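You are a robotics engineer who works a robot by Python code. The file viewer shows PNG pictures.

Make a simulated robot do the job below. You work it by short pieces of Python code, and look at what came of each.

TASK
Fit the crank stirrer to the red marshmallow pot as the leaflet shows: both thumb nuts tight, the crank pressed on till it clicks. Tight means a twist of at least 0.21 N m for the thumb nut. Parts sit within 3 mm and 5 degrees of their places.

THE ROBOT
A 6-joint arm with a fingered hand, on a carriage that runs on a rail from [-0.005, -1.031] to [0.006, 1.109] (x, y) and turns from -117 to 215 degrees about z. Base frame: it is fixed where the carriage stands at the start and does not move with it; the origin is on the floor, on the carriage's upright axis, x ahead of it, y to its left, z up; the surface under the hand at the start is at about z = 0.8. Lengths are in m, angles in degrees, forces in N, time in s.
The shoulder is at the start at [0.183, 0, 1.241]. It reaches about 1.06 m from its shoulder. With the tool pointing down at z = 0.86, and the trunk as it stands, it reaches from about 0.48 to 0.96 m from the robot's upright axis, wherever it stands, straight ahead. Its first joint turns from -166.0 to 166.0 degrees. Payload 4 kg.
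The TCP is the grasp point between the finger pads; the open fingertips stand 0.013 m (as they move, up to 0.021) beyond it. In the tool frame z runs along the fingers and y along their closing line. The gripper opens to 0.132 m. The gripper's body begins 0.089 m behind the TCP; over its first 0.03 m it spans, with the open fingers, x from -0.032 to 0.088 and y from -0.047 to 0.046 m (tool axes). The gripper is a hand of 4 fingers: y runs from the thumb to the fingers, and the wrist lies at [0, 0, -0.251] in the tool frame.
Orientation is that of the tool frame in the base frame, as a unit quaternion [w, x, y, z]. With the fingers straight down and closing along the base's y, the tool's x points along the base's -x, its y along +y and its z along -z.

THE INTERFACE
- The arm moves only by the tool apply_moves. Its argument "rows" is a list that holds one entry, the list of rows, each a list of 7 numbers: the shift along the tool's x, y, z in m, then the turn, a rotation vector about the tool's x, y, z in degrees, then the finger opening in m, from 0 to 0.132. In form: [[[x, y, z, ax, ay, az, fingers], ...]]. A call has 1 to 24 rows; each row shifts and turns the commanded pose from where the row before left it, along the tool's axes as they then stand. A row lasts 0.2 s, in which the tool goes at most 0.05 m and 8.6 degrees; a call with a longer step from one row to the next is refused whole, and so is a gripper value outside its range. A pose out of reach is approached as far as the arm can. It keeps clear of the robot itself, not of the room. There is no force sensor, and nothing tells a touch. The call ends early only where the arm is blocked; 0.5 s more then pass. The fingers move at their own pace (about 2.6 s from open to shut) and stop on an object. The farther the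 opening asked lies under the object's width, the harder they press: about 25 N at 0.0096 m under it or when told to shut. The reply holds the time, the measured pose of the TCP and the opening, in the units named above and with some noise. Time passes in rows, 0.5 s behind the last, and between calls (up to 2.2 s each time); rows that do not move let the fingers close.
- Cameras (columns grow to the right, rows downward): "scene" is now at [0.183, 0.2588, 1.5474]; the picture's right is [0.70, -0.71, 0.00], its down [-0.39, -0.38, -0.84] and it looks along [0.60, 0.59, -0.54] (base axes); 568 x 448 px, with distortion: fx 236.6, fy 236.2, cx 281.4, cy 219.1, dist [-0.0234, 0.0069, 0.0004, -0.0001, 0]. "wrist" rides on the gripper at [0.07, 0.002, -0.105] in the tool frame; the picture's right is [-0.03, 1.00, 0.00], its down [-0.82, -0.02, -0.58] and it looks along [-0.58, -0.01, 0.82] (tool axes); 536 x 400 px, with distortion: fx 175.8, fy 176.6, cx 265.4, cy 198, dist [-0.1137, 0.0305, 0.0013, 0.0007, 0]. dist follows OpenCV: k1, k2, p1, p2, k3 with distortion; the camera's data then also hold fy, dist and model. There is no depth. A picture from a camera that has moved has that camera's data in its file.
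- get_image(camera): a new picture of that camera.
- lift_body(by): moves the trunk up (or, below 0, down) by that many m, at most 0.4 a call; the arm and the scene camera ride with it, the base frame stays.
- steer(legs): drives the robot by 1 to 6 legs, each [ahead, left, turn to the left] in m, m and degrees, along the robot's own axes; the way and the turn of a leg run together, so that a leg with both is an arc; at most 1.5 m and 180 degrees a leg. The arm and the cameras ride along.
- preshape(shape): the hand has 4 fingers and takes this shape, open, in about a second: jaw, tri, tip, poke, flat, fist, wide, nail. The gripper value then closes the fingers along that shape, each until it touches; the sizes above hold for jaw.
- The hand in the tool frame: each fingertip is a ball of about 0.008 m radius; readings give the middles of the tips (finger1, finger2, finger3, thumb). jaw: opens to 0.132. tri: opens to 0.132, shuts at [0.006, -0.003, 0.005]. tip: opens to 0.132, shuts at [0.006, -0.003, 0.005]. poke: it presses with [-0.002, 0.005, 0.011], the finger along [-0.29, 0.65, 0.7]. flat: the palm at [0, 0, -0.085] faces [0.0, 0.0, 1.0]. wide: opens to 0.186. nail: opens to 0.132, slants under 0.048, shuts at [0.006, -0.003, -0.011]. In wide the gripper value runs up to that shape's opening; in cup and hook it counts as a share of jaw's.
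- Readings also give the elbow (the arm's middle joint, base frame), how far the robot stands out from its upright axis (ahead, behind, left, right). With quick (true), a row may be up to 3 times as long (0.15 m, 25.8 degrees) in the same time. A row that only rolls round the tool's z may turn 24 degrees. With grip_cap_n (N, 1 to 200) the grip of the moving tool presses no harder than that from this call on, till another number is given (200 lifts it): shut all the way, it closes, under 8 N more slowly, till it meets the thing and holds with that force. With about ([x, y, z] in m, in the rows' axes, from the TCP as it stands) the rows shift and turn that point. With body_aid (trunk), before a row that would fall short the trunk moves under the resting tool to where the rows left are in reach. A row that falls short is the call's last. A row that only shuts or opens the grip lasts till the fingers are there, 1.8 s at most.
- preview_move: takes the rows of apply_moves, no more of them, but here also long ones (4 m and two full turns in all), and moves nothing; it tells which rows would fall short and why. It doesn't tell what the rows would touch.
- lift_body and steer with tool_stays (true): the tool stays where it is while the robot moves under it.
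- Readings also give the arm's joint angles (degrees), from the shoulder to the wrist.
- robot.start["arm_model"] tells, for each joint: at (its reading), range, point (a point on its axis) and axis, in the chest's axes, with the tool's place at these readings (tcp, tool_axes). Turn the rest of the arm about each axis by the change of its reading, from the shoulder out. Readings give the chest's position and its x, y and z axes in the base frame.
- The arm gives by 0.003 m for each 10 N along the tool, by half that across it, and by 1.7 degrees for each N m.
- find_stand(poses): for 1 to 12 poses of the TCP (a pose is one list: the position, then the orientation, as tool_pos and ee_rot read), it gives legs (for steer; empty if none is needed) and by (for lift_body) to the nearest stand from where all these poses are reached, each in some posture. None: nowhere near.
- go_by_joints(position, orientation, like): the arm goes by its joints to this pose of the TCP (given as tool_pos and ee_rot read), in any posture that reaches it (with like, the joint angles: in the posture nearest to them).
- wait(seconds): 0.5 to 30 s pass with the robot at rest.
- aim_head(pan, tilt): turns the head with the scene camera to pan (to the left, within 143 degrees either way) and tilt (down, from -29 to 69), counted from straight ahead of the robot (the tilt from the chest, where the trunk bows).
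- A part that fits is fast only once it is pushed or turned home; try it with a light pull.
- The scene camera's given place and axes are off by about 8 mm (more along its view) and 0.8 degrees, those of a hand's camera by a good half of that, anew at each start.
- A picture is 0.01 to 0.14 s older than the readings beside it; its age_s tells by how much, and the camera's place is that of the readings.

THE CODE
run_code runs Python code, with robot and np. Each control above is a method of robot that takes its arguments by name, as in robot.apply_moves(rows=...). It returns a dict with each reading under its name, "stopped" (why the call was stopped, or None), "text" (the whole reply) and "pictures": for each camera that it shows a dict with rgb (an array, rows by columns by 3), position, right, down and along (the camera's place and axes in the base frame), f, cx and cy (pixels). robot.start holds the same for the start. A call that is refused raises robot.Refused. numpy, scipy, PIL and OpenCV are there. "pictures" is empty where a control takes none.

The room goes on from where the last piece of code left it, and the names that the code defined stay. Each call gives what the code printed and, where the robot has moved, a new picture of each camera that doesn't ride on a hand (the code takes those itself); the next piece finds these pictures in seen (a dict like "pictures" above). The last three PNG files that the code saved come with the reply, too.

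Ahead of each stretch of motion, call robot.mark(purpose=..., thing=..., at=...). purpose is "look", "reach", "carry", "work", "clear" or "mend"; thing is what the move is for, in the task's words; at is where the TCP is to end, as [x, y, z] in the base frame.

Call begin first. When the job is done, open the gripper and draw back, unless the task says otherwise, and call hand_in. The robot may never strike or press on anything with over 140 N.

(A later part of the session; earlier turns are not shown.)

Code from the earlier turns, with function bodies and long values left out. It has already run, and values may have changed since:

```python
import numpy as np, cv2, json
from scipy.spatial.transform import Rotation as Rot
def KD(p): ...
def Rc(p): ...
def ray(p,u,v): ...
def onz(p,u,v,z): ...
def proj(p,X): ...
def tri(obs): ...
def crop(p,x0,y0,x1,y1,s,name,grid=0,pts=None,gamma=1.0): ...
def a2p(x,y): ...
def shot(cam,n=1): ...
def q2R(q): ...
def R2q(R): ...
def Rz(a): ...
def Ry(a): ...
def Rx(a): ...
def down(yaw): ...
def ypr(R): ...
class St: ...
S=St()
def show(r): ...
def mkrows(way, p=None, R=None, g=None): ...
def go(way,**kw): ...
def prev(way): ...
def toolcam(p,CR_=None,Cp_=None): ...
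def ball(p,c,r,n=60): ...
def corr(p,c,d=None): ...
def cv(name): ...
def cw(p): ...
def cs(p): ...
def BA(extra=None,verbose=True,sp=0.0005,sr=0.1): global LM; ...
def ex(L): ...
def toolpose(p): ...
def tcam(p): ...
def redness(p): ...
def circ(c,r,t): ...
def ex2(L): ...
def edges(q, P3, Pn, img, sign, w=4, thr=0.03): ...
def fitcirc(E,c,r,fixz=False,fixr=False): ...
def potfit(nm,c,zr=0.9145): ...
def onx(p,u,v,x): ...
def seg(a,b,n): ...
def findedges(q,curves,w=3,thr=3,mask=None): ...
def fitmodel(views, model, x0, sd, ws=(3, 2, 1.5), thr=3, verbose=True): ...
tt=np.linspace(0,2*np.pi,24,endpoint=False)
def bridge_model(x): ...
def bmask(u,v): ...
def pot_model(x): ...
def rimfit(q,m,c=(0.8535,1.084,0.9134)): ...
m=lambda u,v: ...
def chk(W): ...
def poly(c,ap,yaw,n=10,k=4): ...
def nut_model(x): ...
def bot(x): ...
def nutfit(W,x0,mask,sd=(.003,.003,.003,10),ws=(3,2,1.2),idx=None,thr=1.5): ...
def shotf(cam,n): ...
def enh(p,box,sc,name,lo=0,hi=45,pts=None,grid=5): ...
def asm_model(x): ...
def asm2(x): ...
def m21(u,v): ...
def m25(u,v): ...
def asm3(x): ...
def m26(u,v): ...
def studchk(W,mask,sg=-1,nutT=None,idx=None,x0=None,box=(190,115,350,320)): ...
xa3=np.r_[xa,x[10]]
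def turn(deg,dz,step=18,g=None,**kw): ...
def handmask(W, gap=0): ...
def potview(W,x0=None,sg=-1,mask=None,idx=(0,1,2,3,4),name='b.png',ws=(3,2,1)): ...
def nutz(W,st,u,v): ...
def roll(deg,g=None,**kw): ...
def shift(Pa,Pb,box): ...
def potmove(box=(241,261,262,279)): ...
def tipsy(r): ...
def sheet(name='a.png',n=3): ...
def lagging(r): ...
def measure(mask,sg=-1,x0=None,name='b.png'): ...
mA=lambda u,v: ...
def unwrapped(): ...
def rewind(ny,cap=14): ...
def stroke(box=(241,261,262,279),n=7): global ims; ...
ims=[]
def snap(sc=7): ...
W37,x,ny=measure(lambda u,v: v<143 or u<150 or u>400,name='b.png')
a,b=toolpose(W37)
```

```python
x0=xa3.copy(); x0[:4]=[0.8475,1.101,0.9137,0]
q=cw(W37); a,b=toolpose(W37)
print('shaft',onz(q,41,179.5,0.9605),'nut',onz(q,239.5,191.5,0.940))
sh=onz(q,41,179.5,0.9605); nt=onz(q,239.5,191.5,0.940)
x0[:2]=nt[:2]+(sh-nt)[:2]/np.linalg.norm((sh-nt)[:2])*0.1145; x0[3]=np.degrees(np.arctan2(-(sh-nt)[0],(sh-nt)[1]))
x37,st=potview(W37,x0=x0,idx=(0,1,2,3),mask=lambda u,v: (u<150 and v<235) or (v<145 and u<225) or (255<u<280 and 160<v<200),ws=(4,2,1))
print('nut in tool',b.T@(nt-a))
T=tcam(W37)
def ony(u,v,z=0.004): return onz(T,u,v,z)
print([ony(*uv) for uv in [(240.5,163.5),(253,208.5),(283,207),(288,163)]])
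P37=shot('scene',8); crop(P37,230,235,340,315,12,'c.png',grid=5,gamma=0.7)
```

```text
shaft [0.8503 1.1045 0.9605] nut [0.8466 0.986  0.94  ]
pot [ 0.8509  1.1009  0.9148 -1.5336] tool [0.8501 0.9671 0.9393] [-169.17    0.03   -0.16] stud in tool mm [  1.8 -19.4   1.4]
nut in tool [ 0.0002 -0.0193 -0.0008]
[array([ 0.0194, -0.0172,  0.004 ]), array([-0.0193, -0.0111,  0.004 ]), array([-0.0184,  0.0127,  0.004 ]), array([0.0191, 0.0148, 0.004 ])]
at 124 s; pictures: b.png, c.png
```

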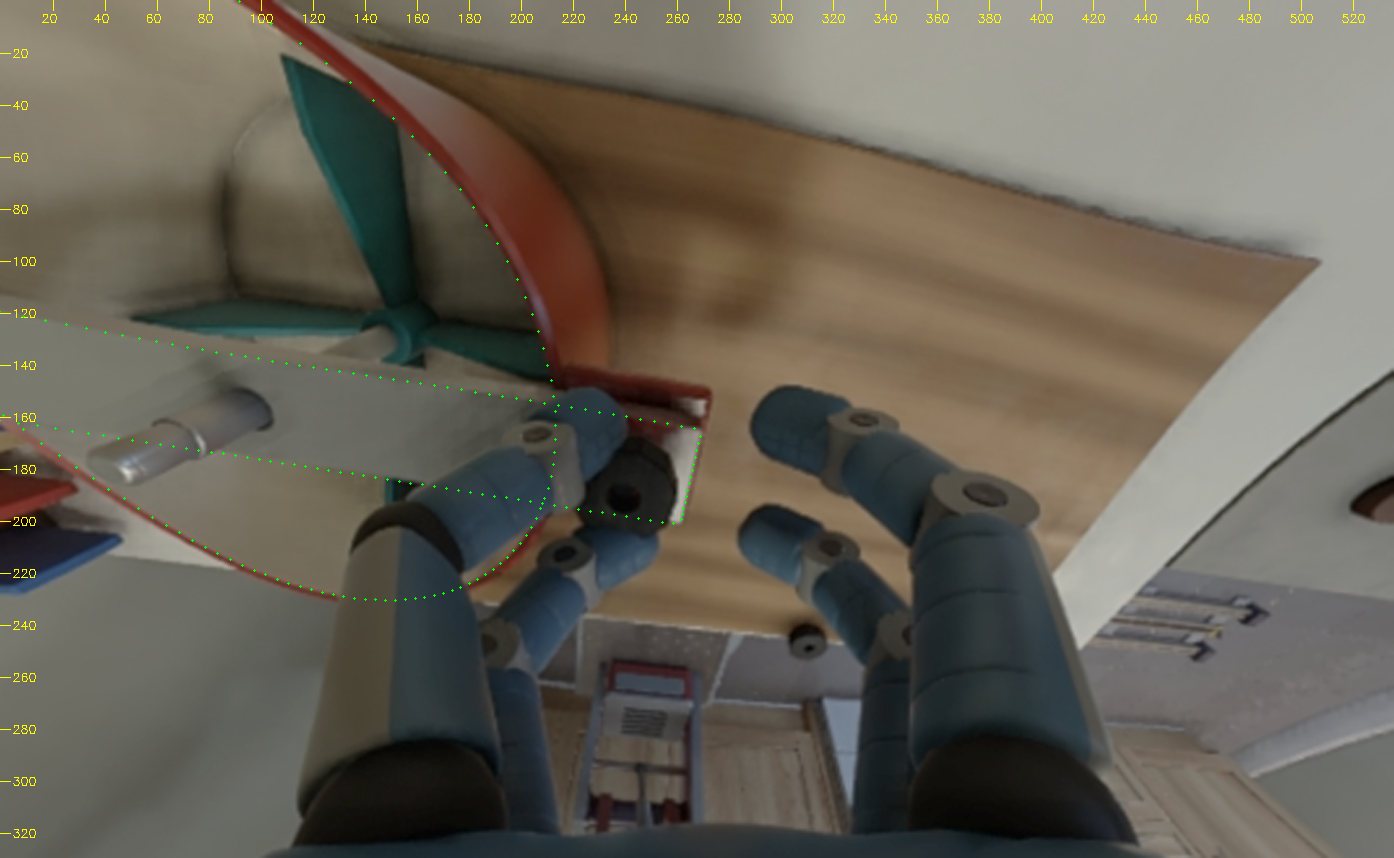

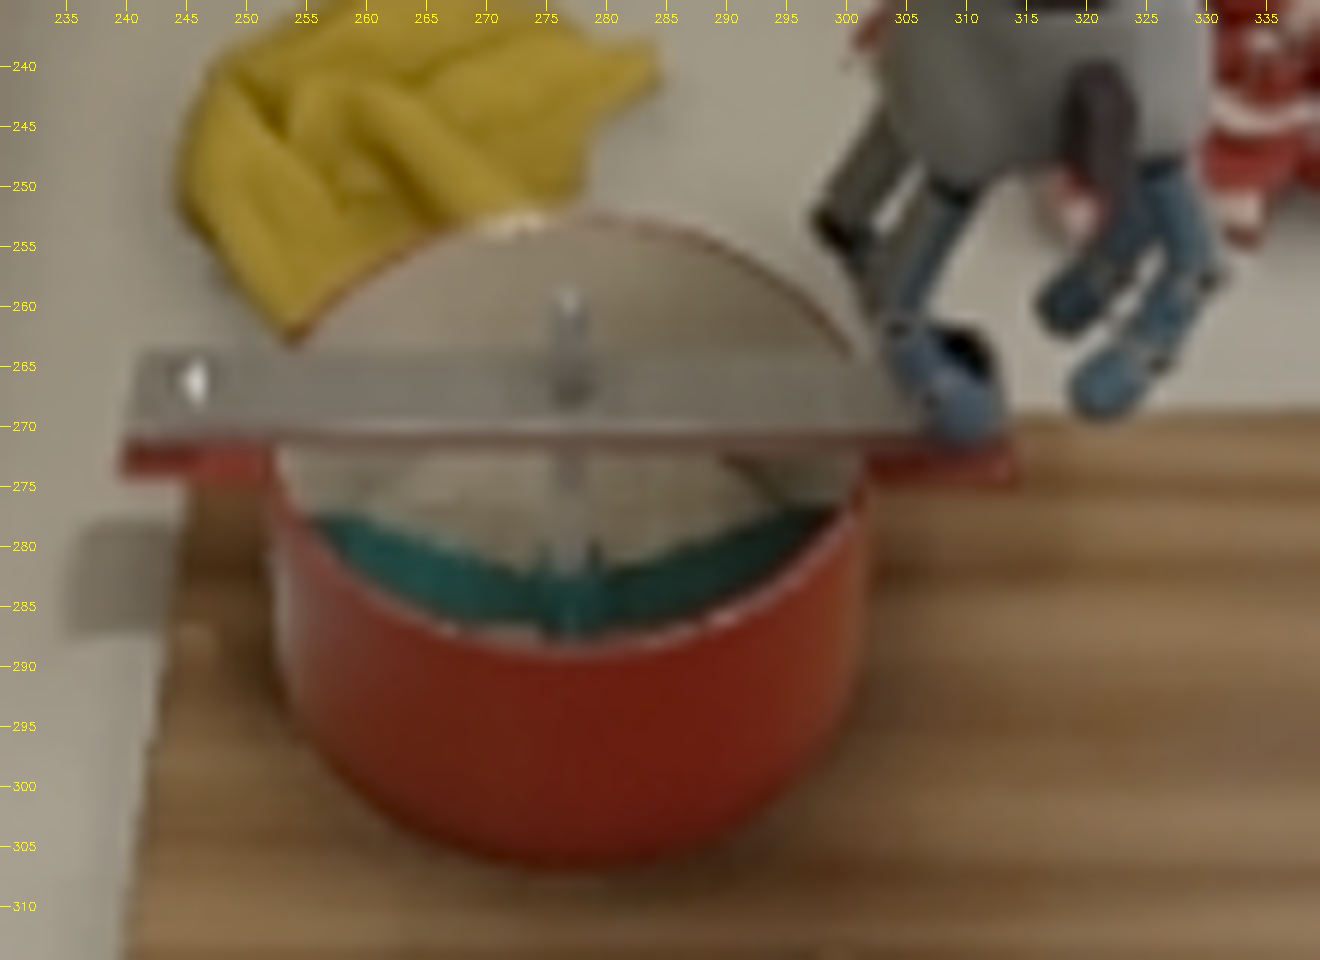

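```python
robot.mark(purpose='mend',thing='red marshmallow pot',at=[float(S.p[0]+0.002),float(S.p[1]-0.018),float(S.p[2])])
r=go([(S.p+[0.002,-0.018,0],None,None,4)])
ims=[]
def snap2():
    W=shotf('wrist',6); im=np.clip(W['f32'][135:235,200:320]/150,0,1)**0.7*255
    ims.append(cv2.resize(im.astype(np.uint8),None,fx=5,fy=5,interpolation=cv2.INTER_CUBIC)); return W
snap2(); potmove()
def pivot(pt,rv,n,shift=(0,0,0),g=None):
    # turn about a tool-frame point by tool-frame rotation vector (deg)
    way=[]; c=S.p+S.R@np.array(pt)
    for i in range(1,n+1):
        R=S.R@Rot.from_rotvec(np.radians(np.array(rv,float))*i/n).as_matrix()
        way.append((c-R@np.array(pt)+np.array(shift)*i/n,R,g,1))
    return way
way=pivot([-0.018,-0.02,0.004],[0,12,0],3)
print([ (w[0]+w[1]@np.array([0.018,-0.025,0.004])).round(4) for w in way])
r=go(way); snap2(); potmove()
sheet(n=2)
```

```text
t 124.9 pos [0.855, 0.9531, 0.9394] err mm [1.1 4.7 0.2] ypr [-169.33   -0.09    0.24] cmd [-169.54    0.     -0.  ] open 0.0294 stop None
   j [-4.7, 57.5, 0.0, 78.9, 0.2, 43.5, 82.9] tips [[0.0185, 0.0155, 0.0039], [-0.0185, 0.016, 0.0045], [-0.0179, -0.0208, 0.0044], [0.0202, -0.0275, 0.0051]]
   pot shift px [-2.03 -0.  ] 0.944
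[array([0.867 , 0.9762, 0.9378]), array([0.8667, 0.9762, 0.9403]), array([0.8663, 0.9761, 0.9427])]
t 126.2 pos [0.8555, 0.9472, 0.9433] err mm [ 2.8 -1.   0.4] ypr [-169.6   -12.02    2.26] cmd [-169.31  -11.8     2.21] open 0.0252 stop None
   j [-3.8, 52.3, 0.0, 91.4, 4.1, 24.2, 78.9] tips [[0.018, 0.0188, 0.0043], [-0.0175, 0.0189, 0.0047], [-0.0177, -0.0158, 0.0053], [0.0189, -0.018, 0.0042]]
   pot shift px [-1.87 -0.16] 0.954
at 126 s; pictures: scene, a.png
```

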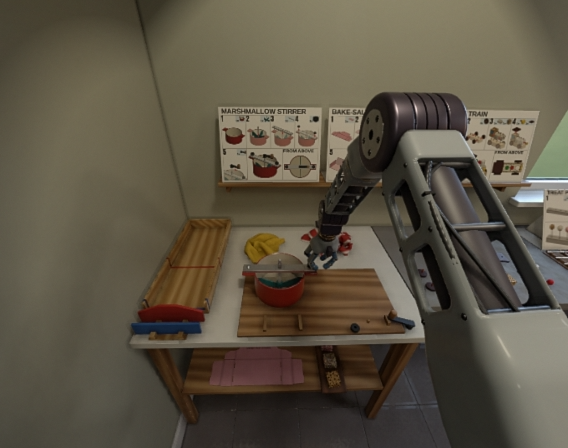

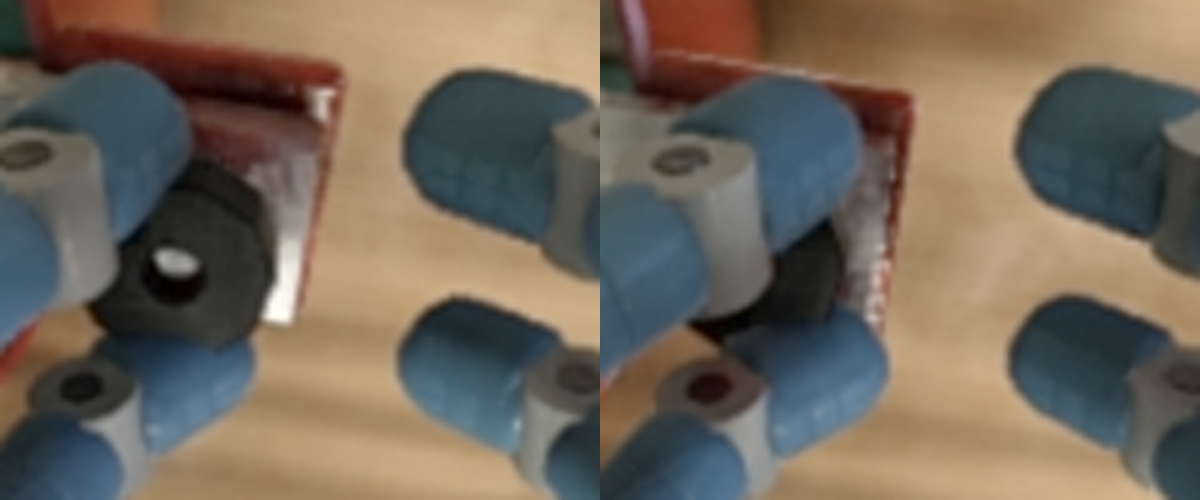

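```python
W38=shotf('wrist',8); crop(W38,100,90,380,260,5,'a.png',grid=10,gamma=0.6)
P38=shot('scene',8); crop(P38,230,235,340,315,12,'c.png',grid=5,gamma=0.7)
x0=xa3.copy(); x0[:4]=[0.852,1.091,0.9137,-1.2]
x38,st=potview(W38,x0=x0,idx=(0,1,2,3),mask=lambda u,v: (u<150 and v<235) or (v<145 and u<225) or (255<u<280 and 160<v<200),ws=(5,3,2,1))
```

```text
pot [ 0.8534  1.087   0.9176 -0.7446] tool [0.8526 0.9461 0.9443] [-169.49  -11.98    2.23] stud in tool mm [  3.5 -26.1   4.6]
at 126 s; pictures: a.png, c.png, b.png
```

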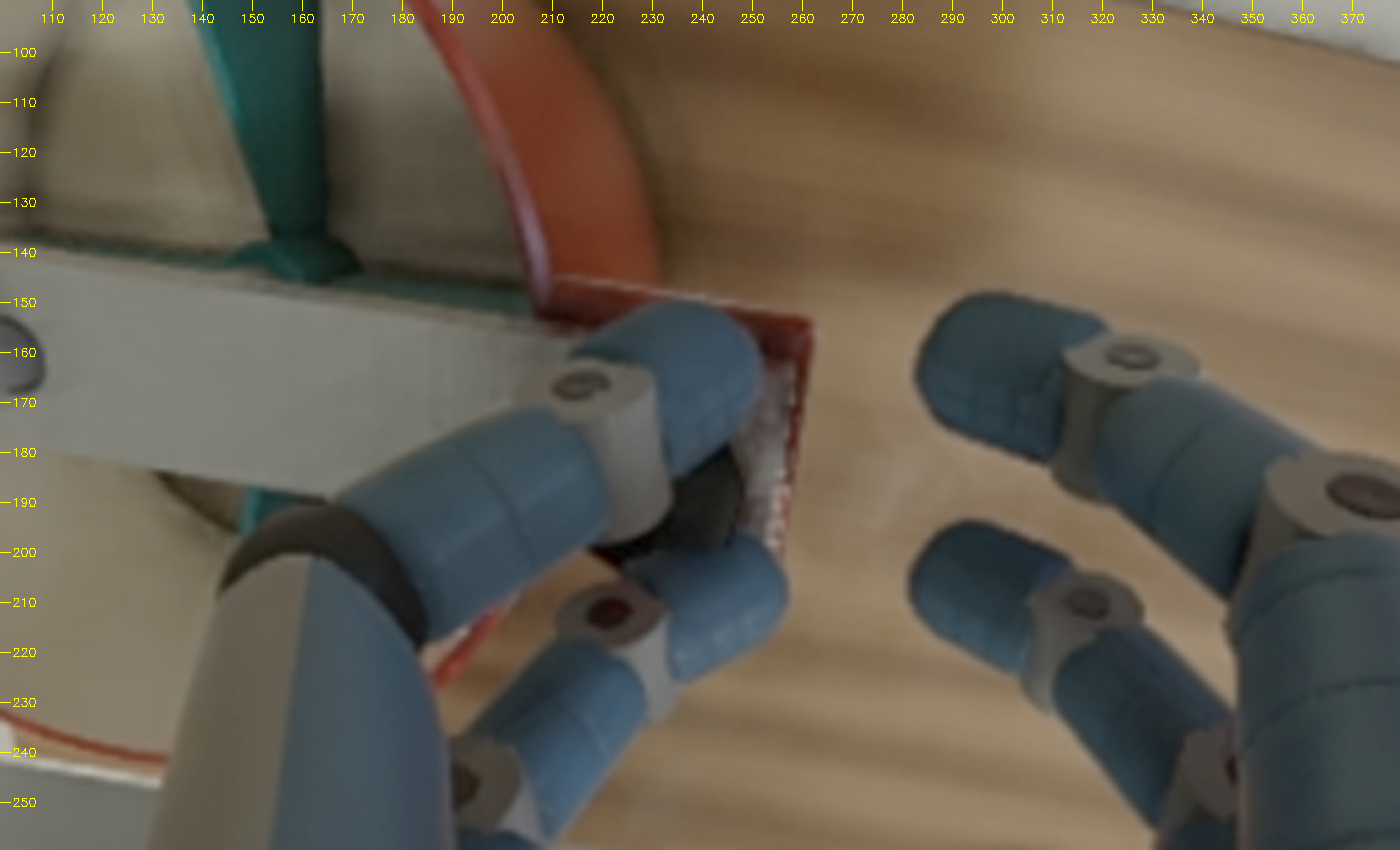

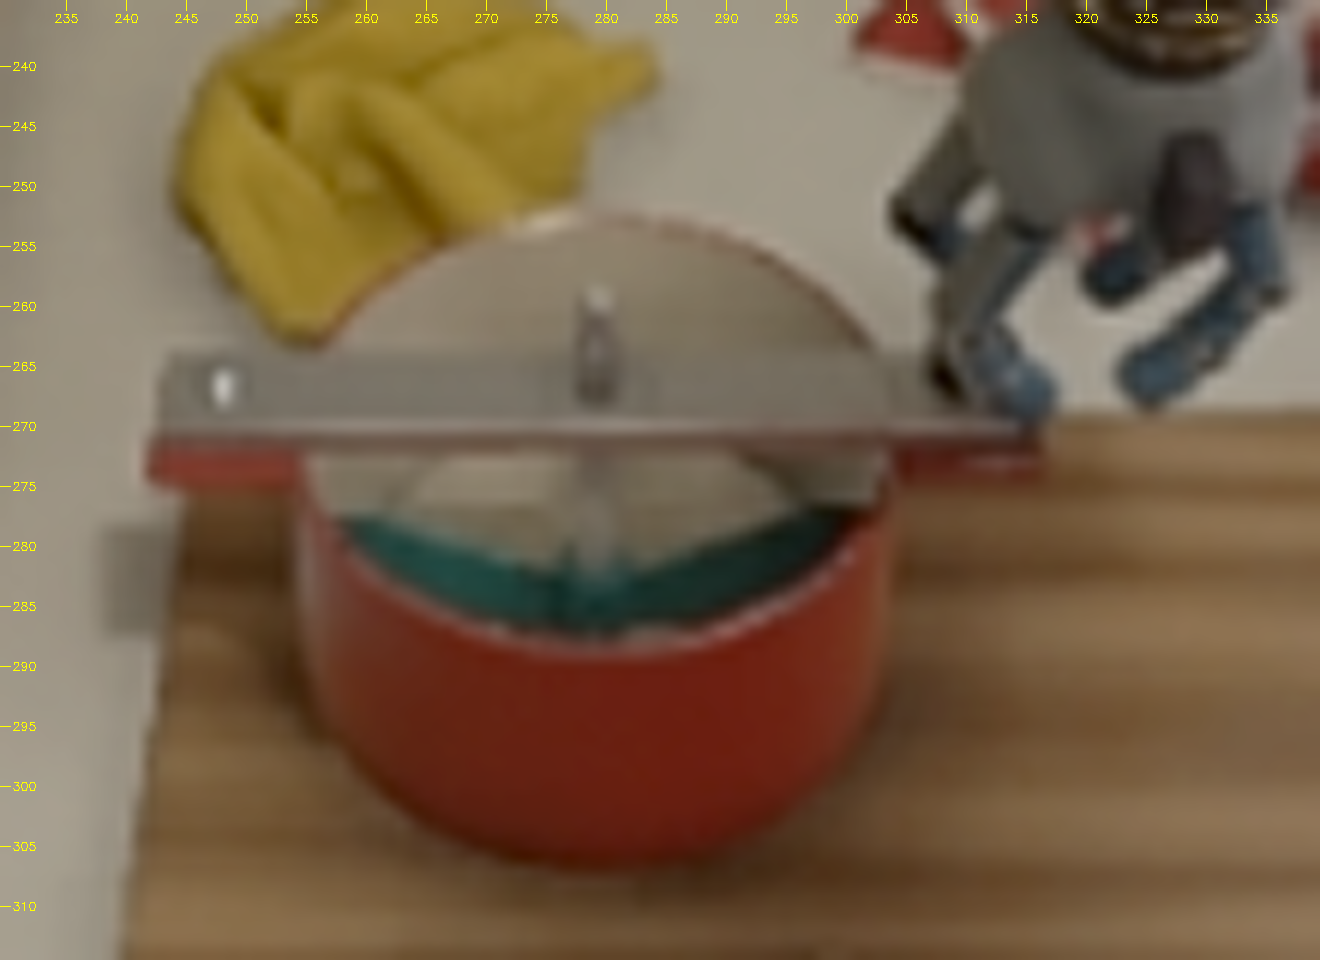

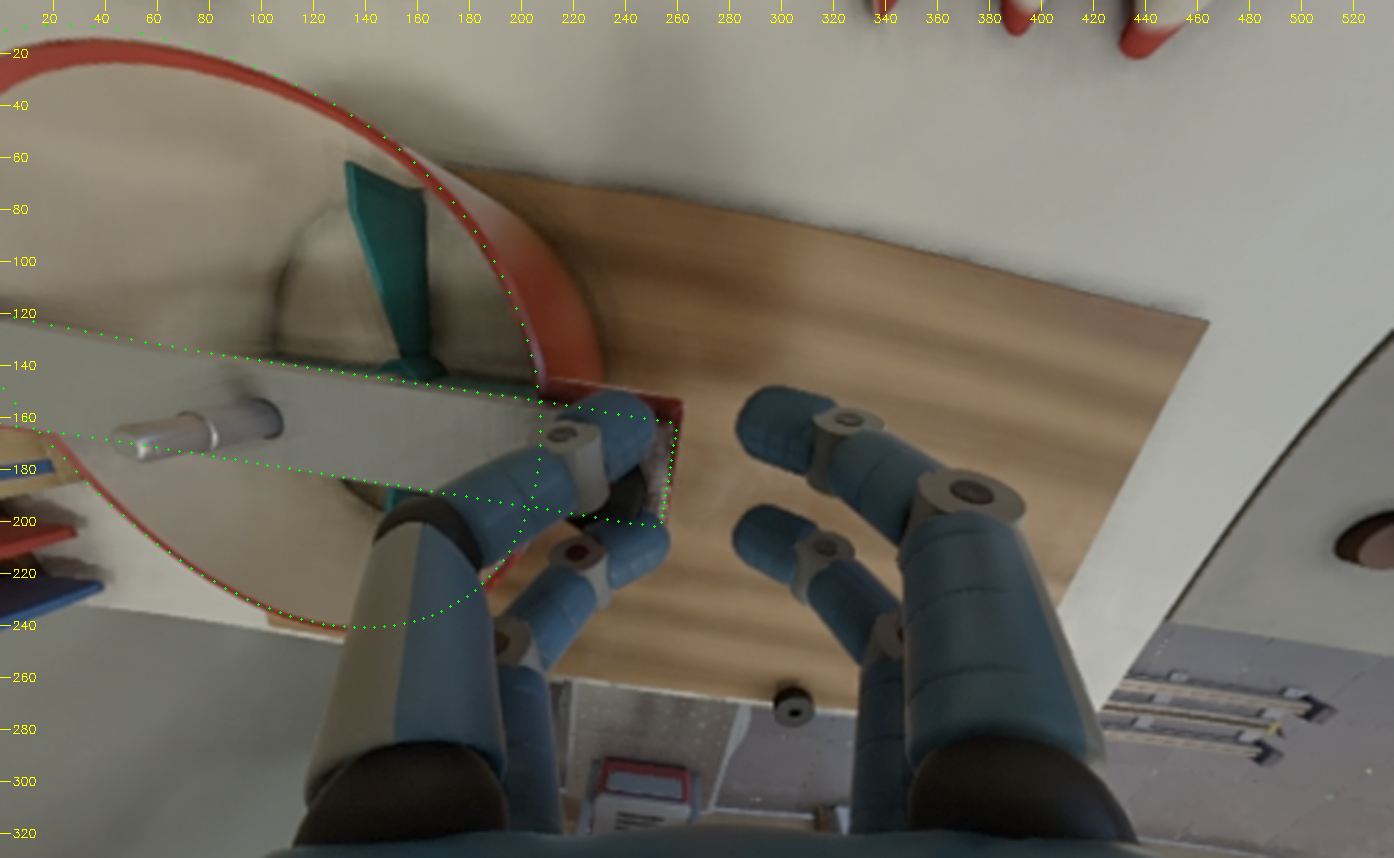

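```python
robot.mark(purpose='clear',thing='first thumb nut',at=[float(S.p[0]),float(S.p[1]-0.012),0.975])
r=go([(S.p+[0,-0.008,0.012],None,None,3)])
potmove()
W39=shotf('wrist',8); crop(W39,100,90,380,260,5,'a.png',grid=10,gamma=0.6)
P39=shot('scene',8); crop(P39,230,235,340,315,12,'c.png',grid=5,gamma=0.7)
```

```text
t 127.9 pos [0.8534, 0.9424, 0.9532] err mm [ 0.7  2.2 -1.7] ypr [-169.26  -11.9     2.28] cmd [-169.31  -11.8     2.21] open 0.0304 stop None
   j [-3.1, 51.3, 0.0, 91.7, 4.3, 25.1, 78.0] tips [[0.0183, 0.0235, 0.0049], [-0.0178, 0.0233, 0.0049], [-0.0175, -0.0228, 0.0047], [0.0185, -0.0231, 0.0049]]
   pot shift px [-1.79 -0.1 ] 0.961
at 128 s; pictures: scene, a.png, c.png
```

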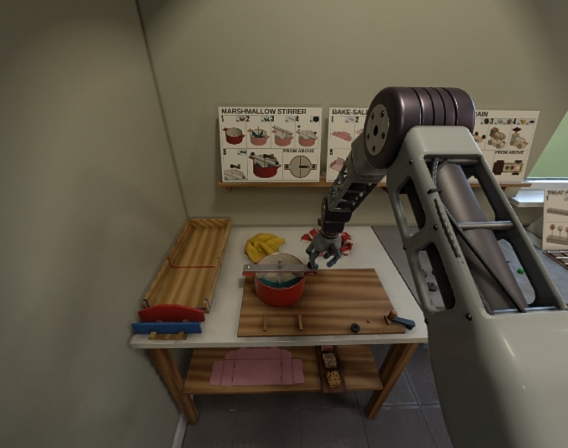

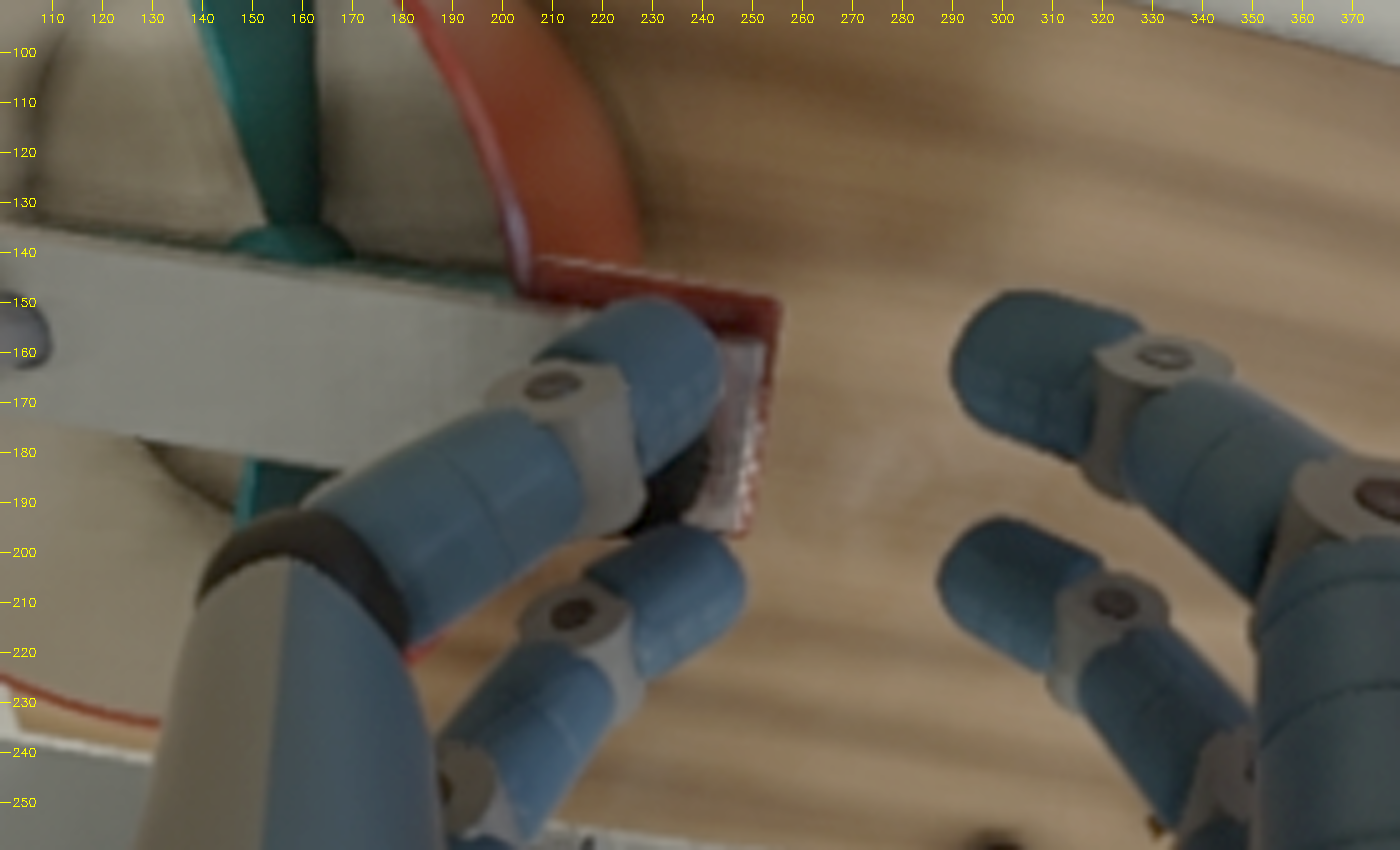

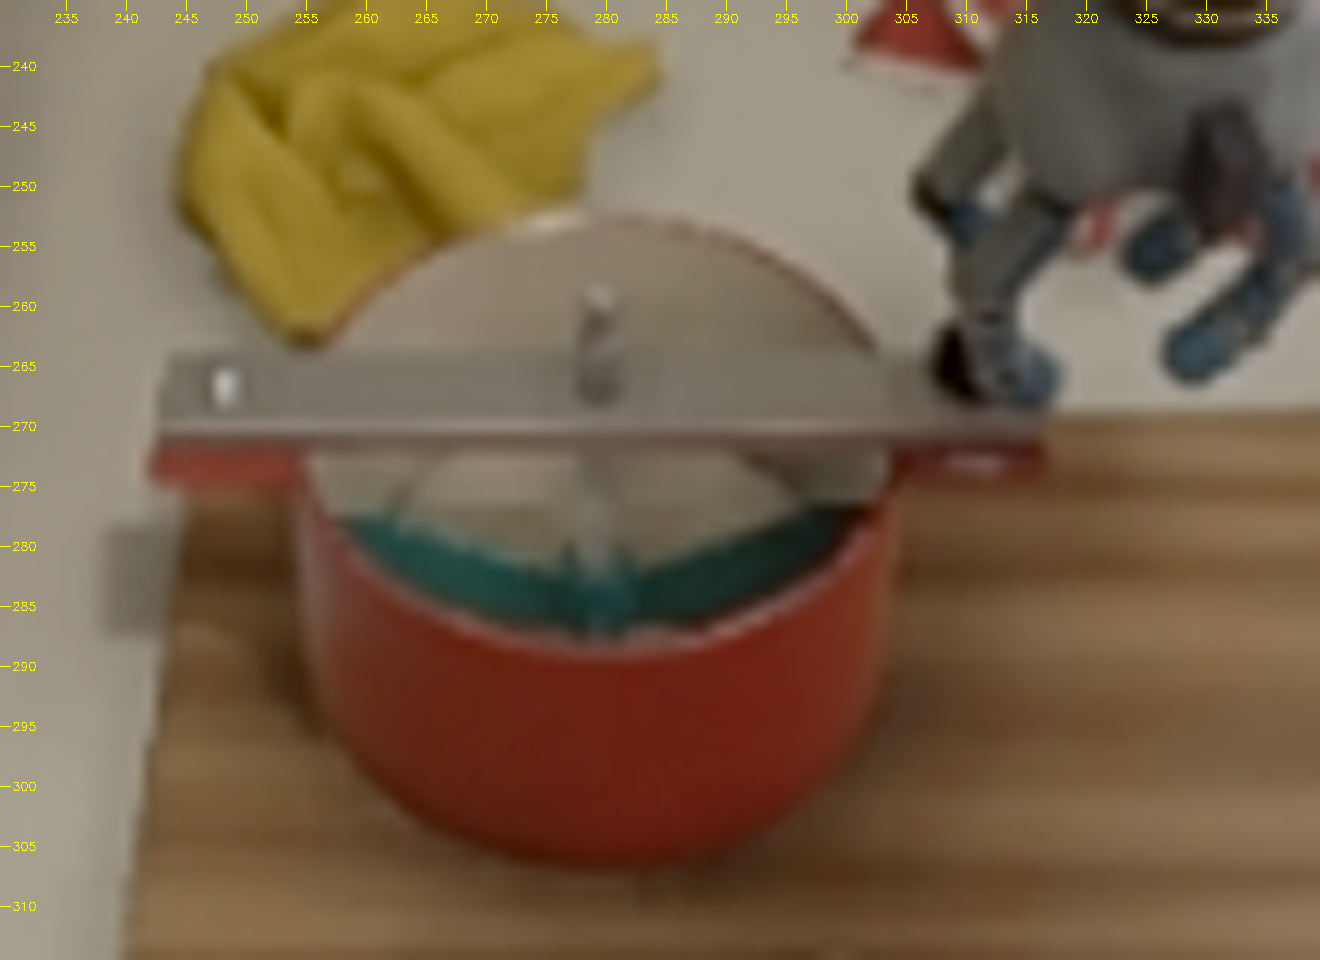

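```python
r=go([([0.848,0.95,0.975],Rz(6)@Ry(-6)@down(-169.5),0.045,2),([0.835,0.965,0.985],down(-152),0.045,2)])
W40=shotf('wrist',12); crop(W40,0,0,536,330,2.6,'w.png',grid=20,gamma=0.7)
x0=xa3.copy(); x0[:4]=[0.852,1.091,0.9137,-0.8]
fm=lambda u,v: v<143 or u<115 or (u<160 and v<190)
x40,st=potview(W40,x0=x0,idx=(0,1,2,3),mask=fm,ws=(4,2,1))
def nutw(W,c,y0,mask,sd=(.002,.002,1e-6,12)):
    q=cw(W)
    m=lambda x: poly(x[:3],0.0143,x[3],k=5)+[circ(x[:3],0.0046,tt)]
    x=fitmodel([(q,mask,None)],m,[*c,y0],sd,ws=(3,2,1.2),thr=1.5); return x,proj(q,np.vstack(m(x)))
uv=proj(cw(W40),[st])[0]; print(uv)
for y0 in (0,12,24):
    x,pp=nutw(W40,[st[0],st[1],0.9395],y0,lambda u,v:v>uv[1]-6); print(x,(x[3]-x40[3])%36)
enh(W40,(int(uv[0])-30,int(uv[1])-30,int(uv[0])+30,int(uv[1])+30),16,'a.png',0,110,pts=pp)
for y0 in (0,12,24):
    x,pp=nutw(W37,[0.8466,0.986,0.940],y0,lambda u,v:v>178 and (u>240 or 184<v<198 and u>231)); print('W37',x,(x[3]-x37[3])%36)
```

```text
t 129.1 pos [0.8352, 0.966, 0.9856] err mm [0.2 1.  0.6] ypr [-152.12   -0.11    0.03] cmd [-152.    0.   -0.] open 0.0444 stop None
   j [-6.2, 51.2, 0.0, 83.9, 0.0, 44.8, 67.3] tips [[0.0176, 0.0293, 0.0045], [-0.0184, 0.0297, 0.0057], [-0.018, -0.0294, 0.005], [0.0185, -0.0303, 0.0058]]
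pot [ 0.8526  1.0897  0.9172 -0.7085] tool [0.8334 0.9659 0.9861] [-152.06   -0.17   -0.06] stud in tool mm [20.3  0.2 46. ]
[265.9657 141.903 ]
n 56 med 0.272
[0.8493 0.9741 0.9395 6.6317] 7.340216400745251
n 56 med 0.244
[0.8493 0.9741 0.9395 7.7452] 8.453681215372185
n 56 med 0.243
[ 0.8491  0.974   0.9395 38.3133] 3.0218166051558413
n 39 med 0.294
W37 [0.8465 0.9862 0.94   9.6282] 11.161788023366718
n 41 med 0.343
W37 [0.8465 0.9862 0.94   9.3536] 10.887245783565799
n 40 med 0.311
W37 [ 0.8466  0.9861  0.94   12.6095] 14.143175787772442
at 129 s; pictures: scene, w.png, b.png, a.png
```

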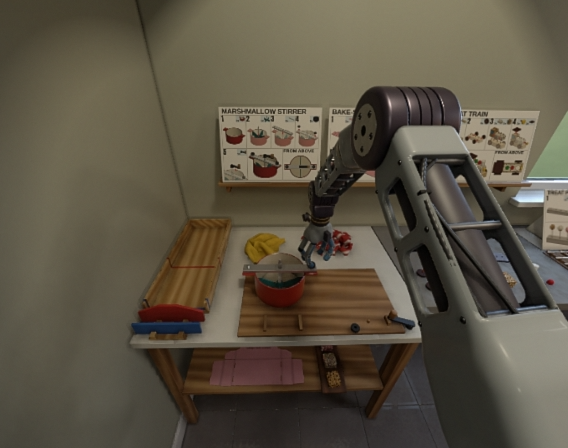

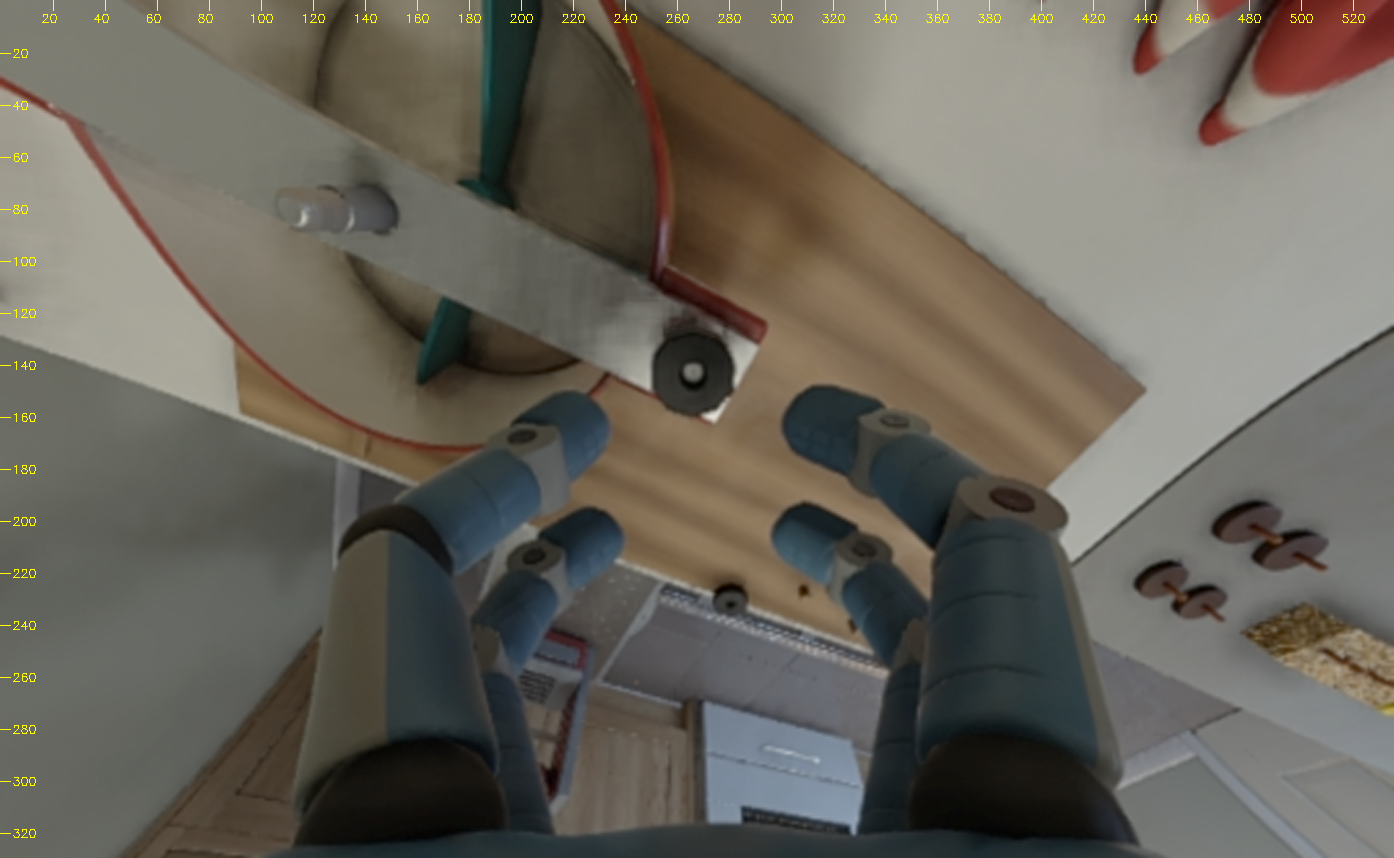

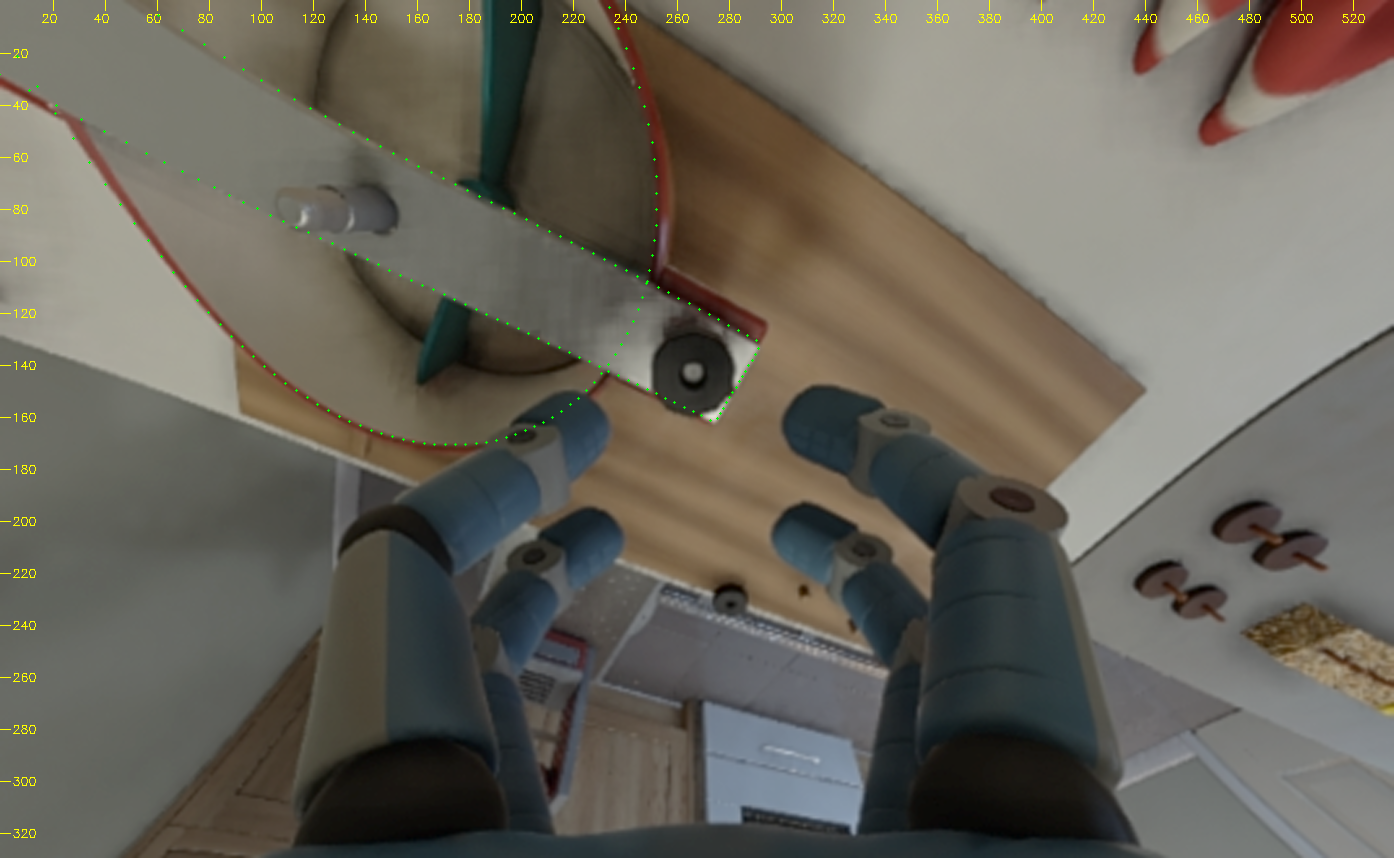

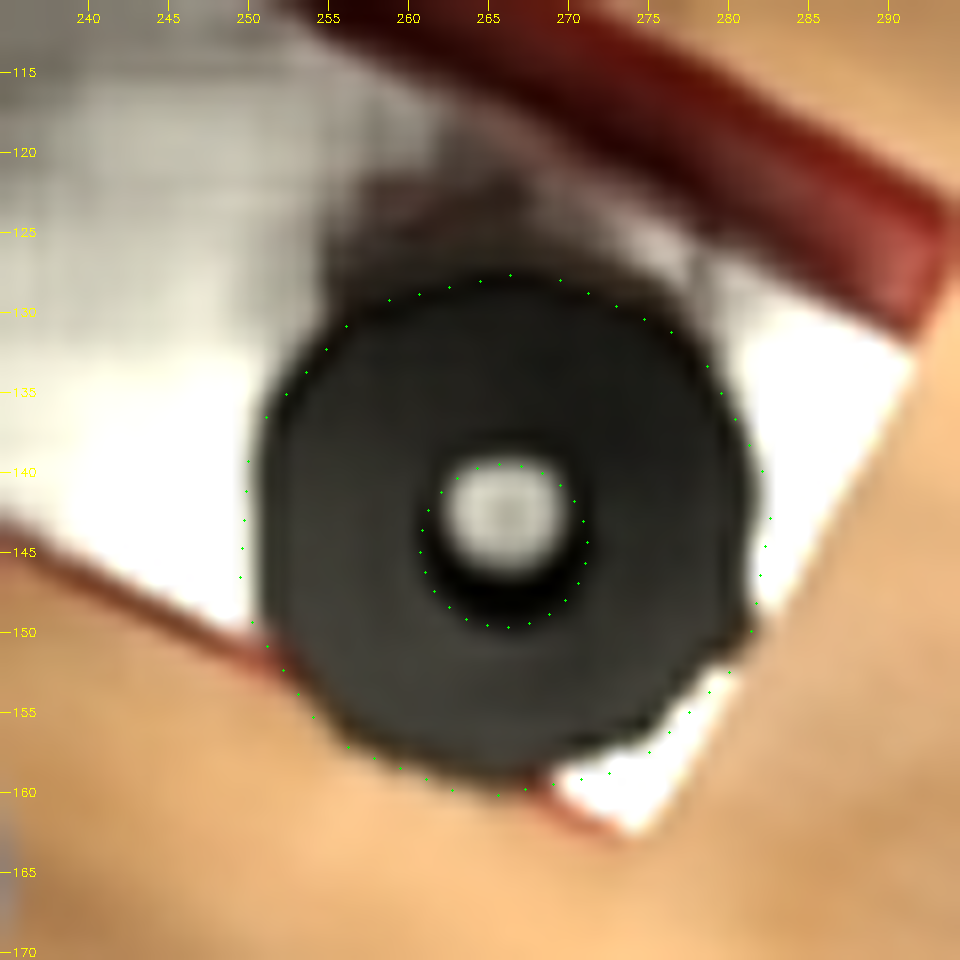

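```python
robot.mark(purpose='reach',thing='second thumb nut',at=[0.666,0.8455,0.8305])
way=[([0.76,0.915,0.975],down(-105),0.035,4),([0.68,0.855,0.905],down(-50),0.03,4),([0.6655,0.8452,0.855],down(-30.6),0.03,3),([0.6655,0.8452,0.838],None,0.03,2)]
r=go(way,quick=True)
W41=shotf('wrist',8)
x,pp=nutfit(W41,[0,0,0.008,0,0,0],lambda u,v:v>174); print('nut in tool',x)
crop(W41,215,140,320,230,12,'a.png',grid=5,gamma=0.55,pts=pp)
a,b=toolpose(W41); print(a,ypr(b))
```

```text
t 132.1 pos [0.6642, 0.8455, 0.8375] err mm [-1.3  0.3 -0.5] ypr [-30.38   0.    -0.  ] cmd [-30.6   0.   -0. ] open 0.0295 stop None
   j [6.5, 55.3, 0.0, 113.9, 0.1, 10.8, -67.1] tips [[0.0185, 0.0238, 0.0054], [-0.0175, 0.0231, 0.0047], [-0.0184, -0.0228, 0.0049], [0.0198, -0.0231, 0.0065]]
n 63 med 0.13
nut in tool [ 0.0009  0.0019  0.0072  0.7558 -0.      0.    ]
[0.6643 0.844  0.8376] [-30.4007  -0.1099  -0.0282]
at 132 s; pictures: scene, a.png
```

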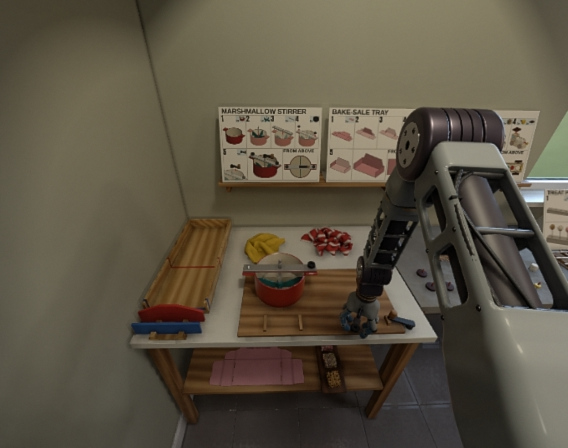

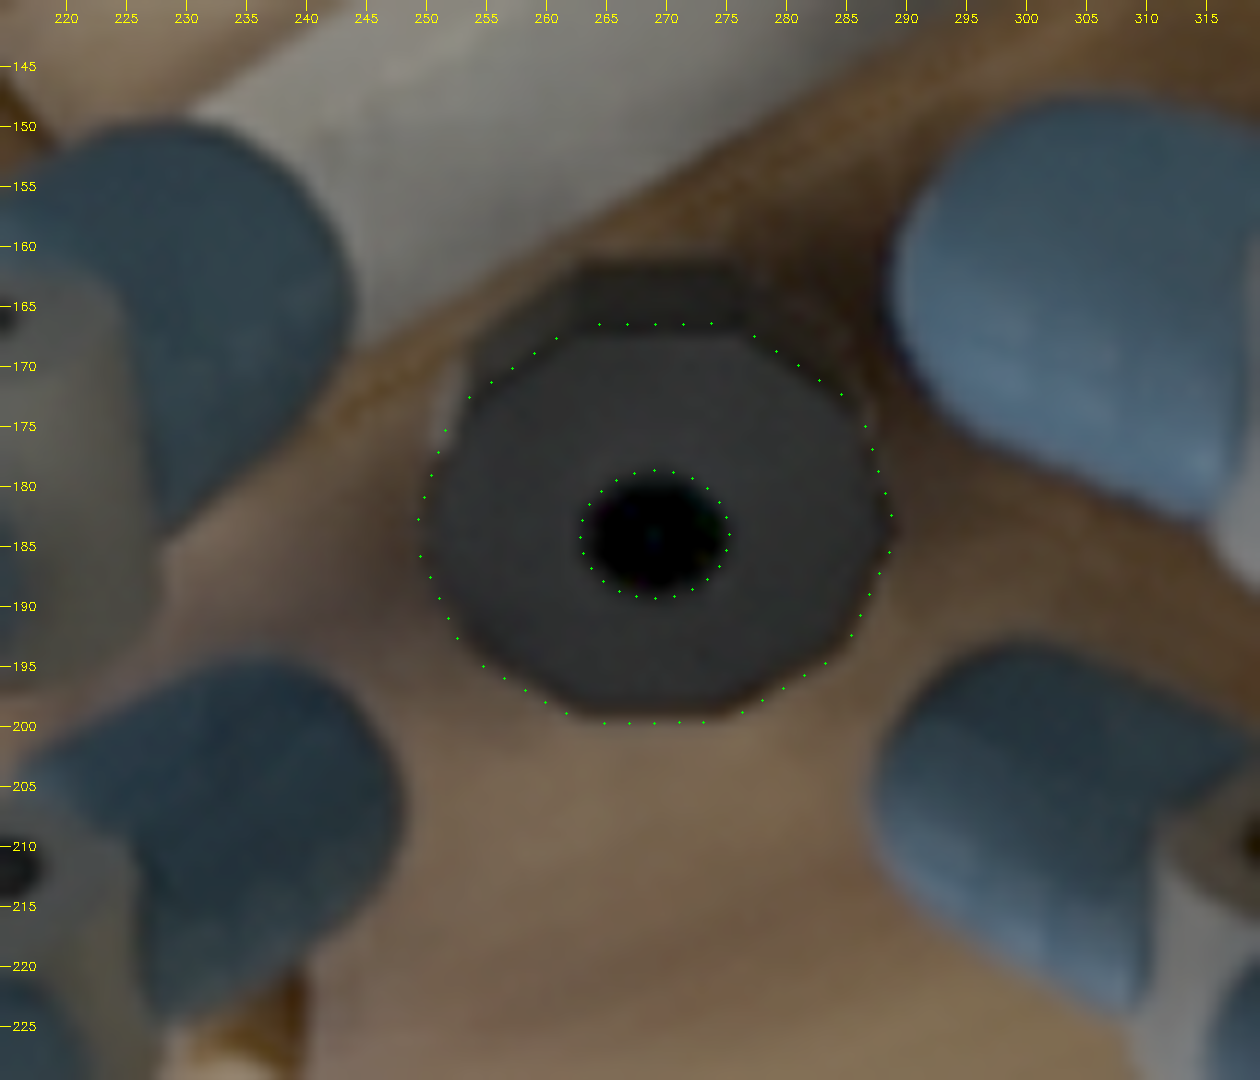

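```python
r=go([(S.p+S.R@np.array([0.0009,0.0017,0.0072]),None,0.026,2),(None,None,0.0,1)],grip_cap_n=10)
W42=shotf('wrist',8)
x,pp=nutfit(W42,[0,0,0.000,0,0,0],lambda u,v:v>180); print('nut in tool',x)
crop(W42,215,140,320,230,12,'a.png',grid=5,gamma=0.55,pts=pp)
a,b=toolpose(W42); print(a,ypr(b))
x0=xa3.copy(); x0[:4]=[0.8515,1.091,0.9137,-0.8]
q=cw(W40); print(rimfit(q,fm,(0.8515,1.091,0.9137)))
print(onz(q,111.5,80,0.9605))
```

```text
t 134.0 pos [0.6654, 0.8479, 0.8303] err mm [-0.2  0.8 -0.5] ypr [-30.38   0.    -0.  ] cmd [-30.6   0.   -0. ] open 0.0037 stop None
   j [6.2, 56.1, 0.0, 113.6, 0.0, 10.3, -66.6] tips [[0.0185, 0.0101, 0.0077], [-0.0179, 0.013, 0.005], [-0.0182, -0.0093, 0.0076], [0.0184, -0.0117, 0.0066]]
n 61 med 0.169
nut in tool [-0.0013  0.0008  0.0031  1.8086  0.     -0.    ]
[0.6646 0.8471 0.8318] [-30.5469   0.029    0.0347]
(array([0.8503, 1.0889, 0.9134]), np.float64(0.09650496421796662), 89)
[0.851  1.0901 0.9605]
at 134 s; pictures: scene, a.png
```

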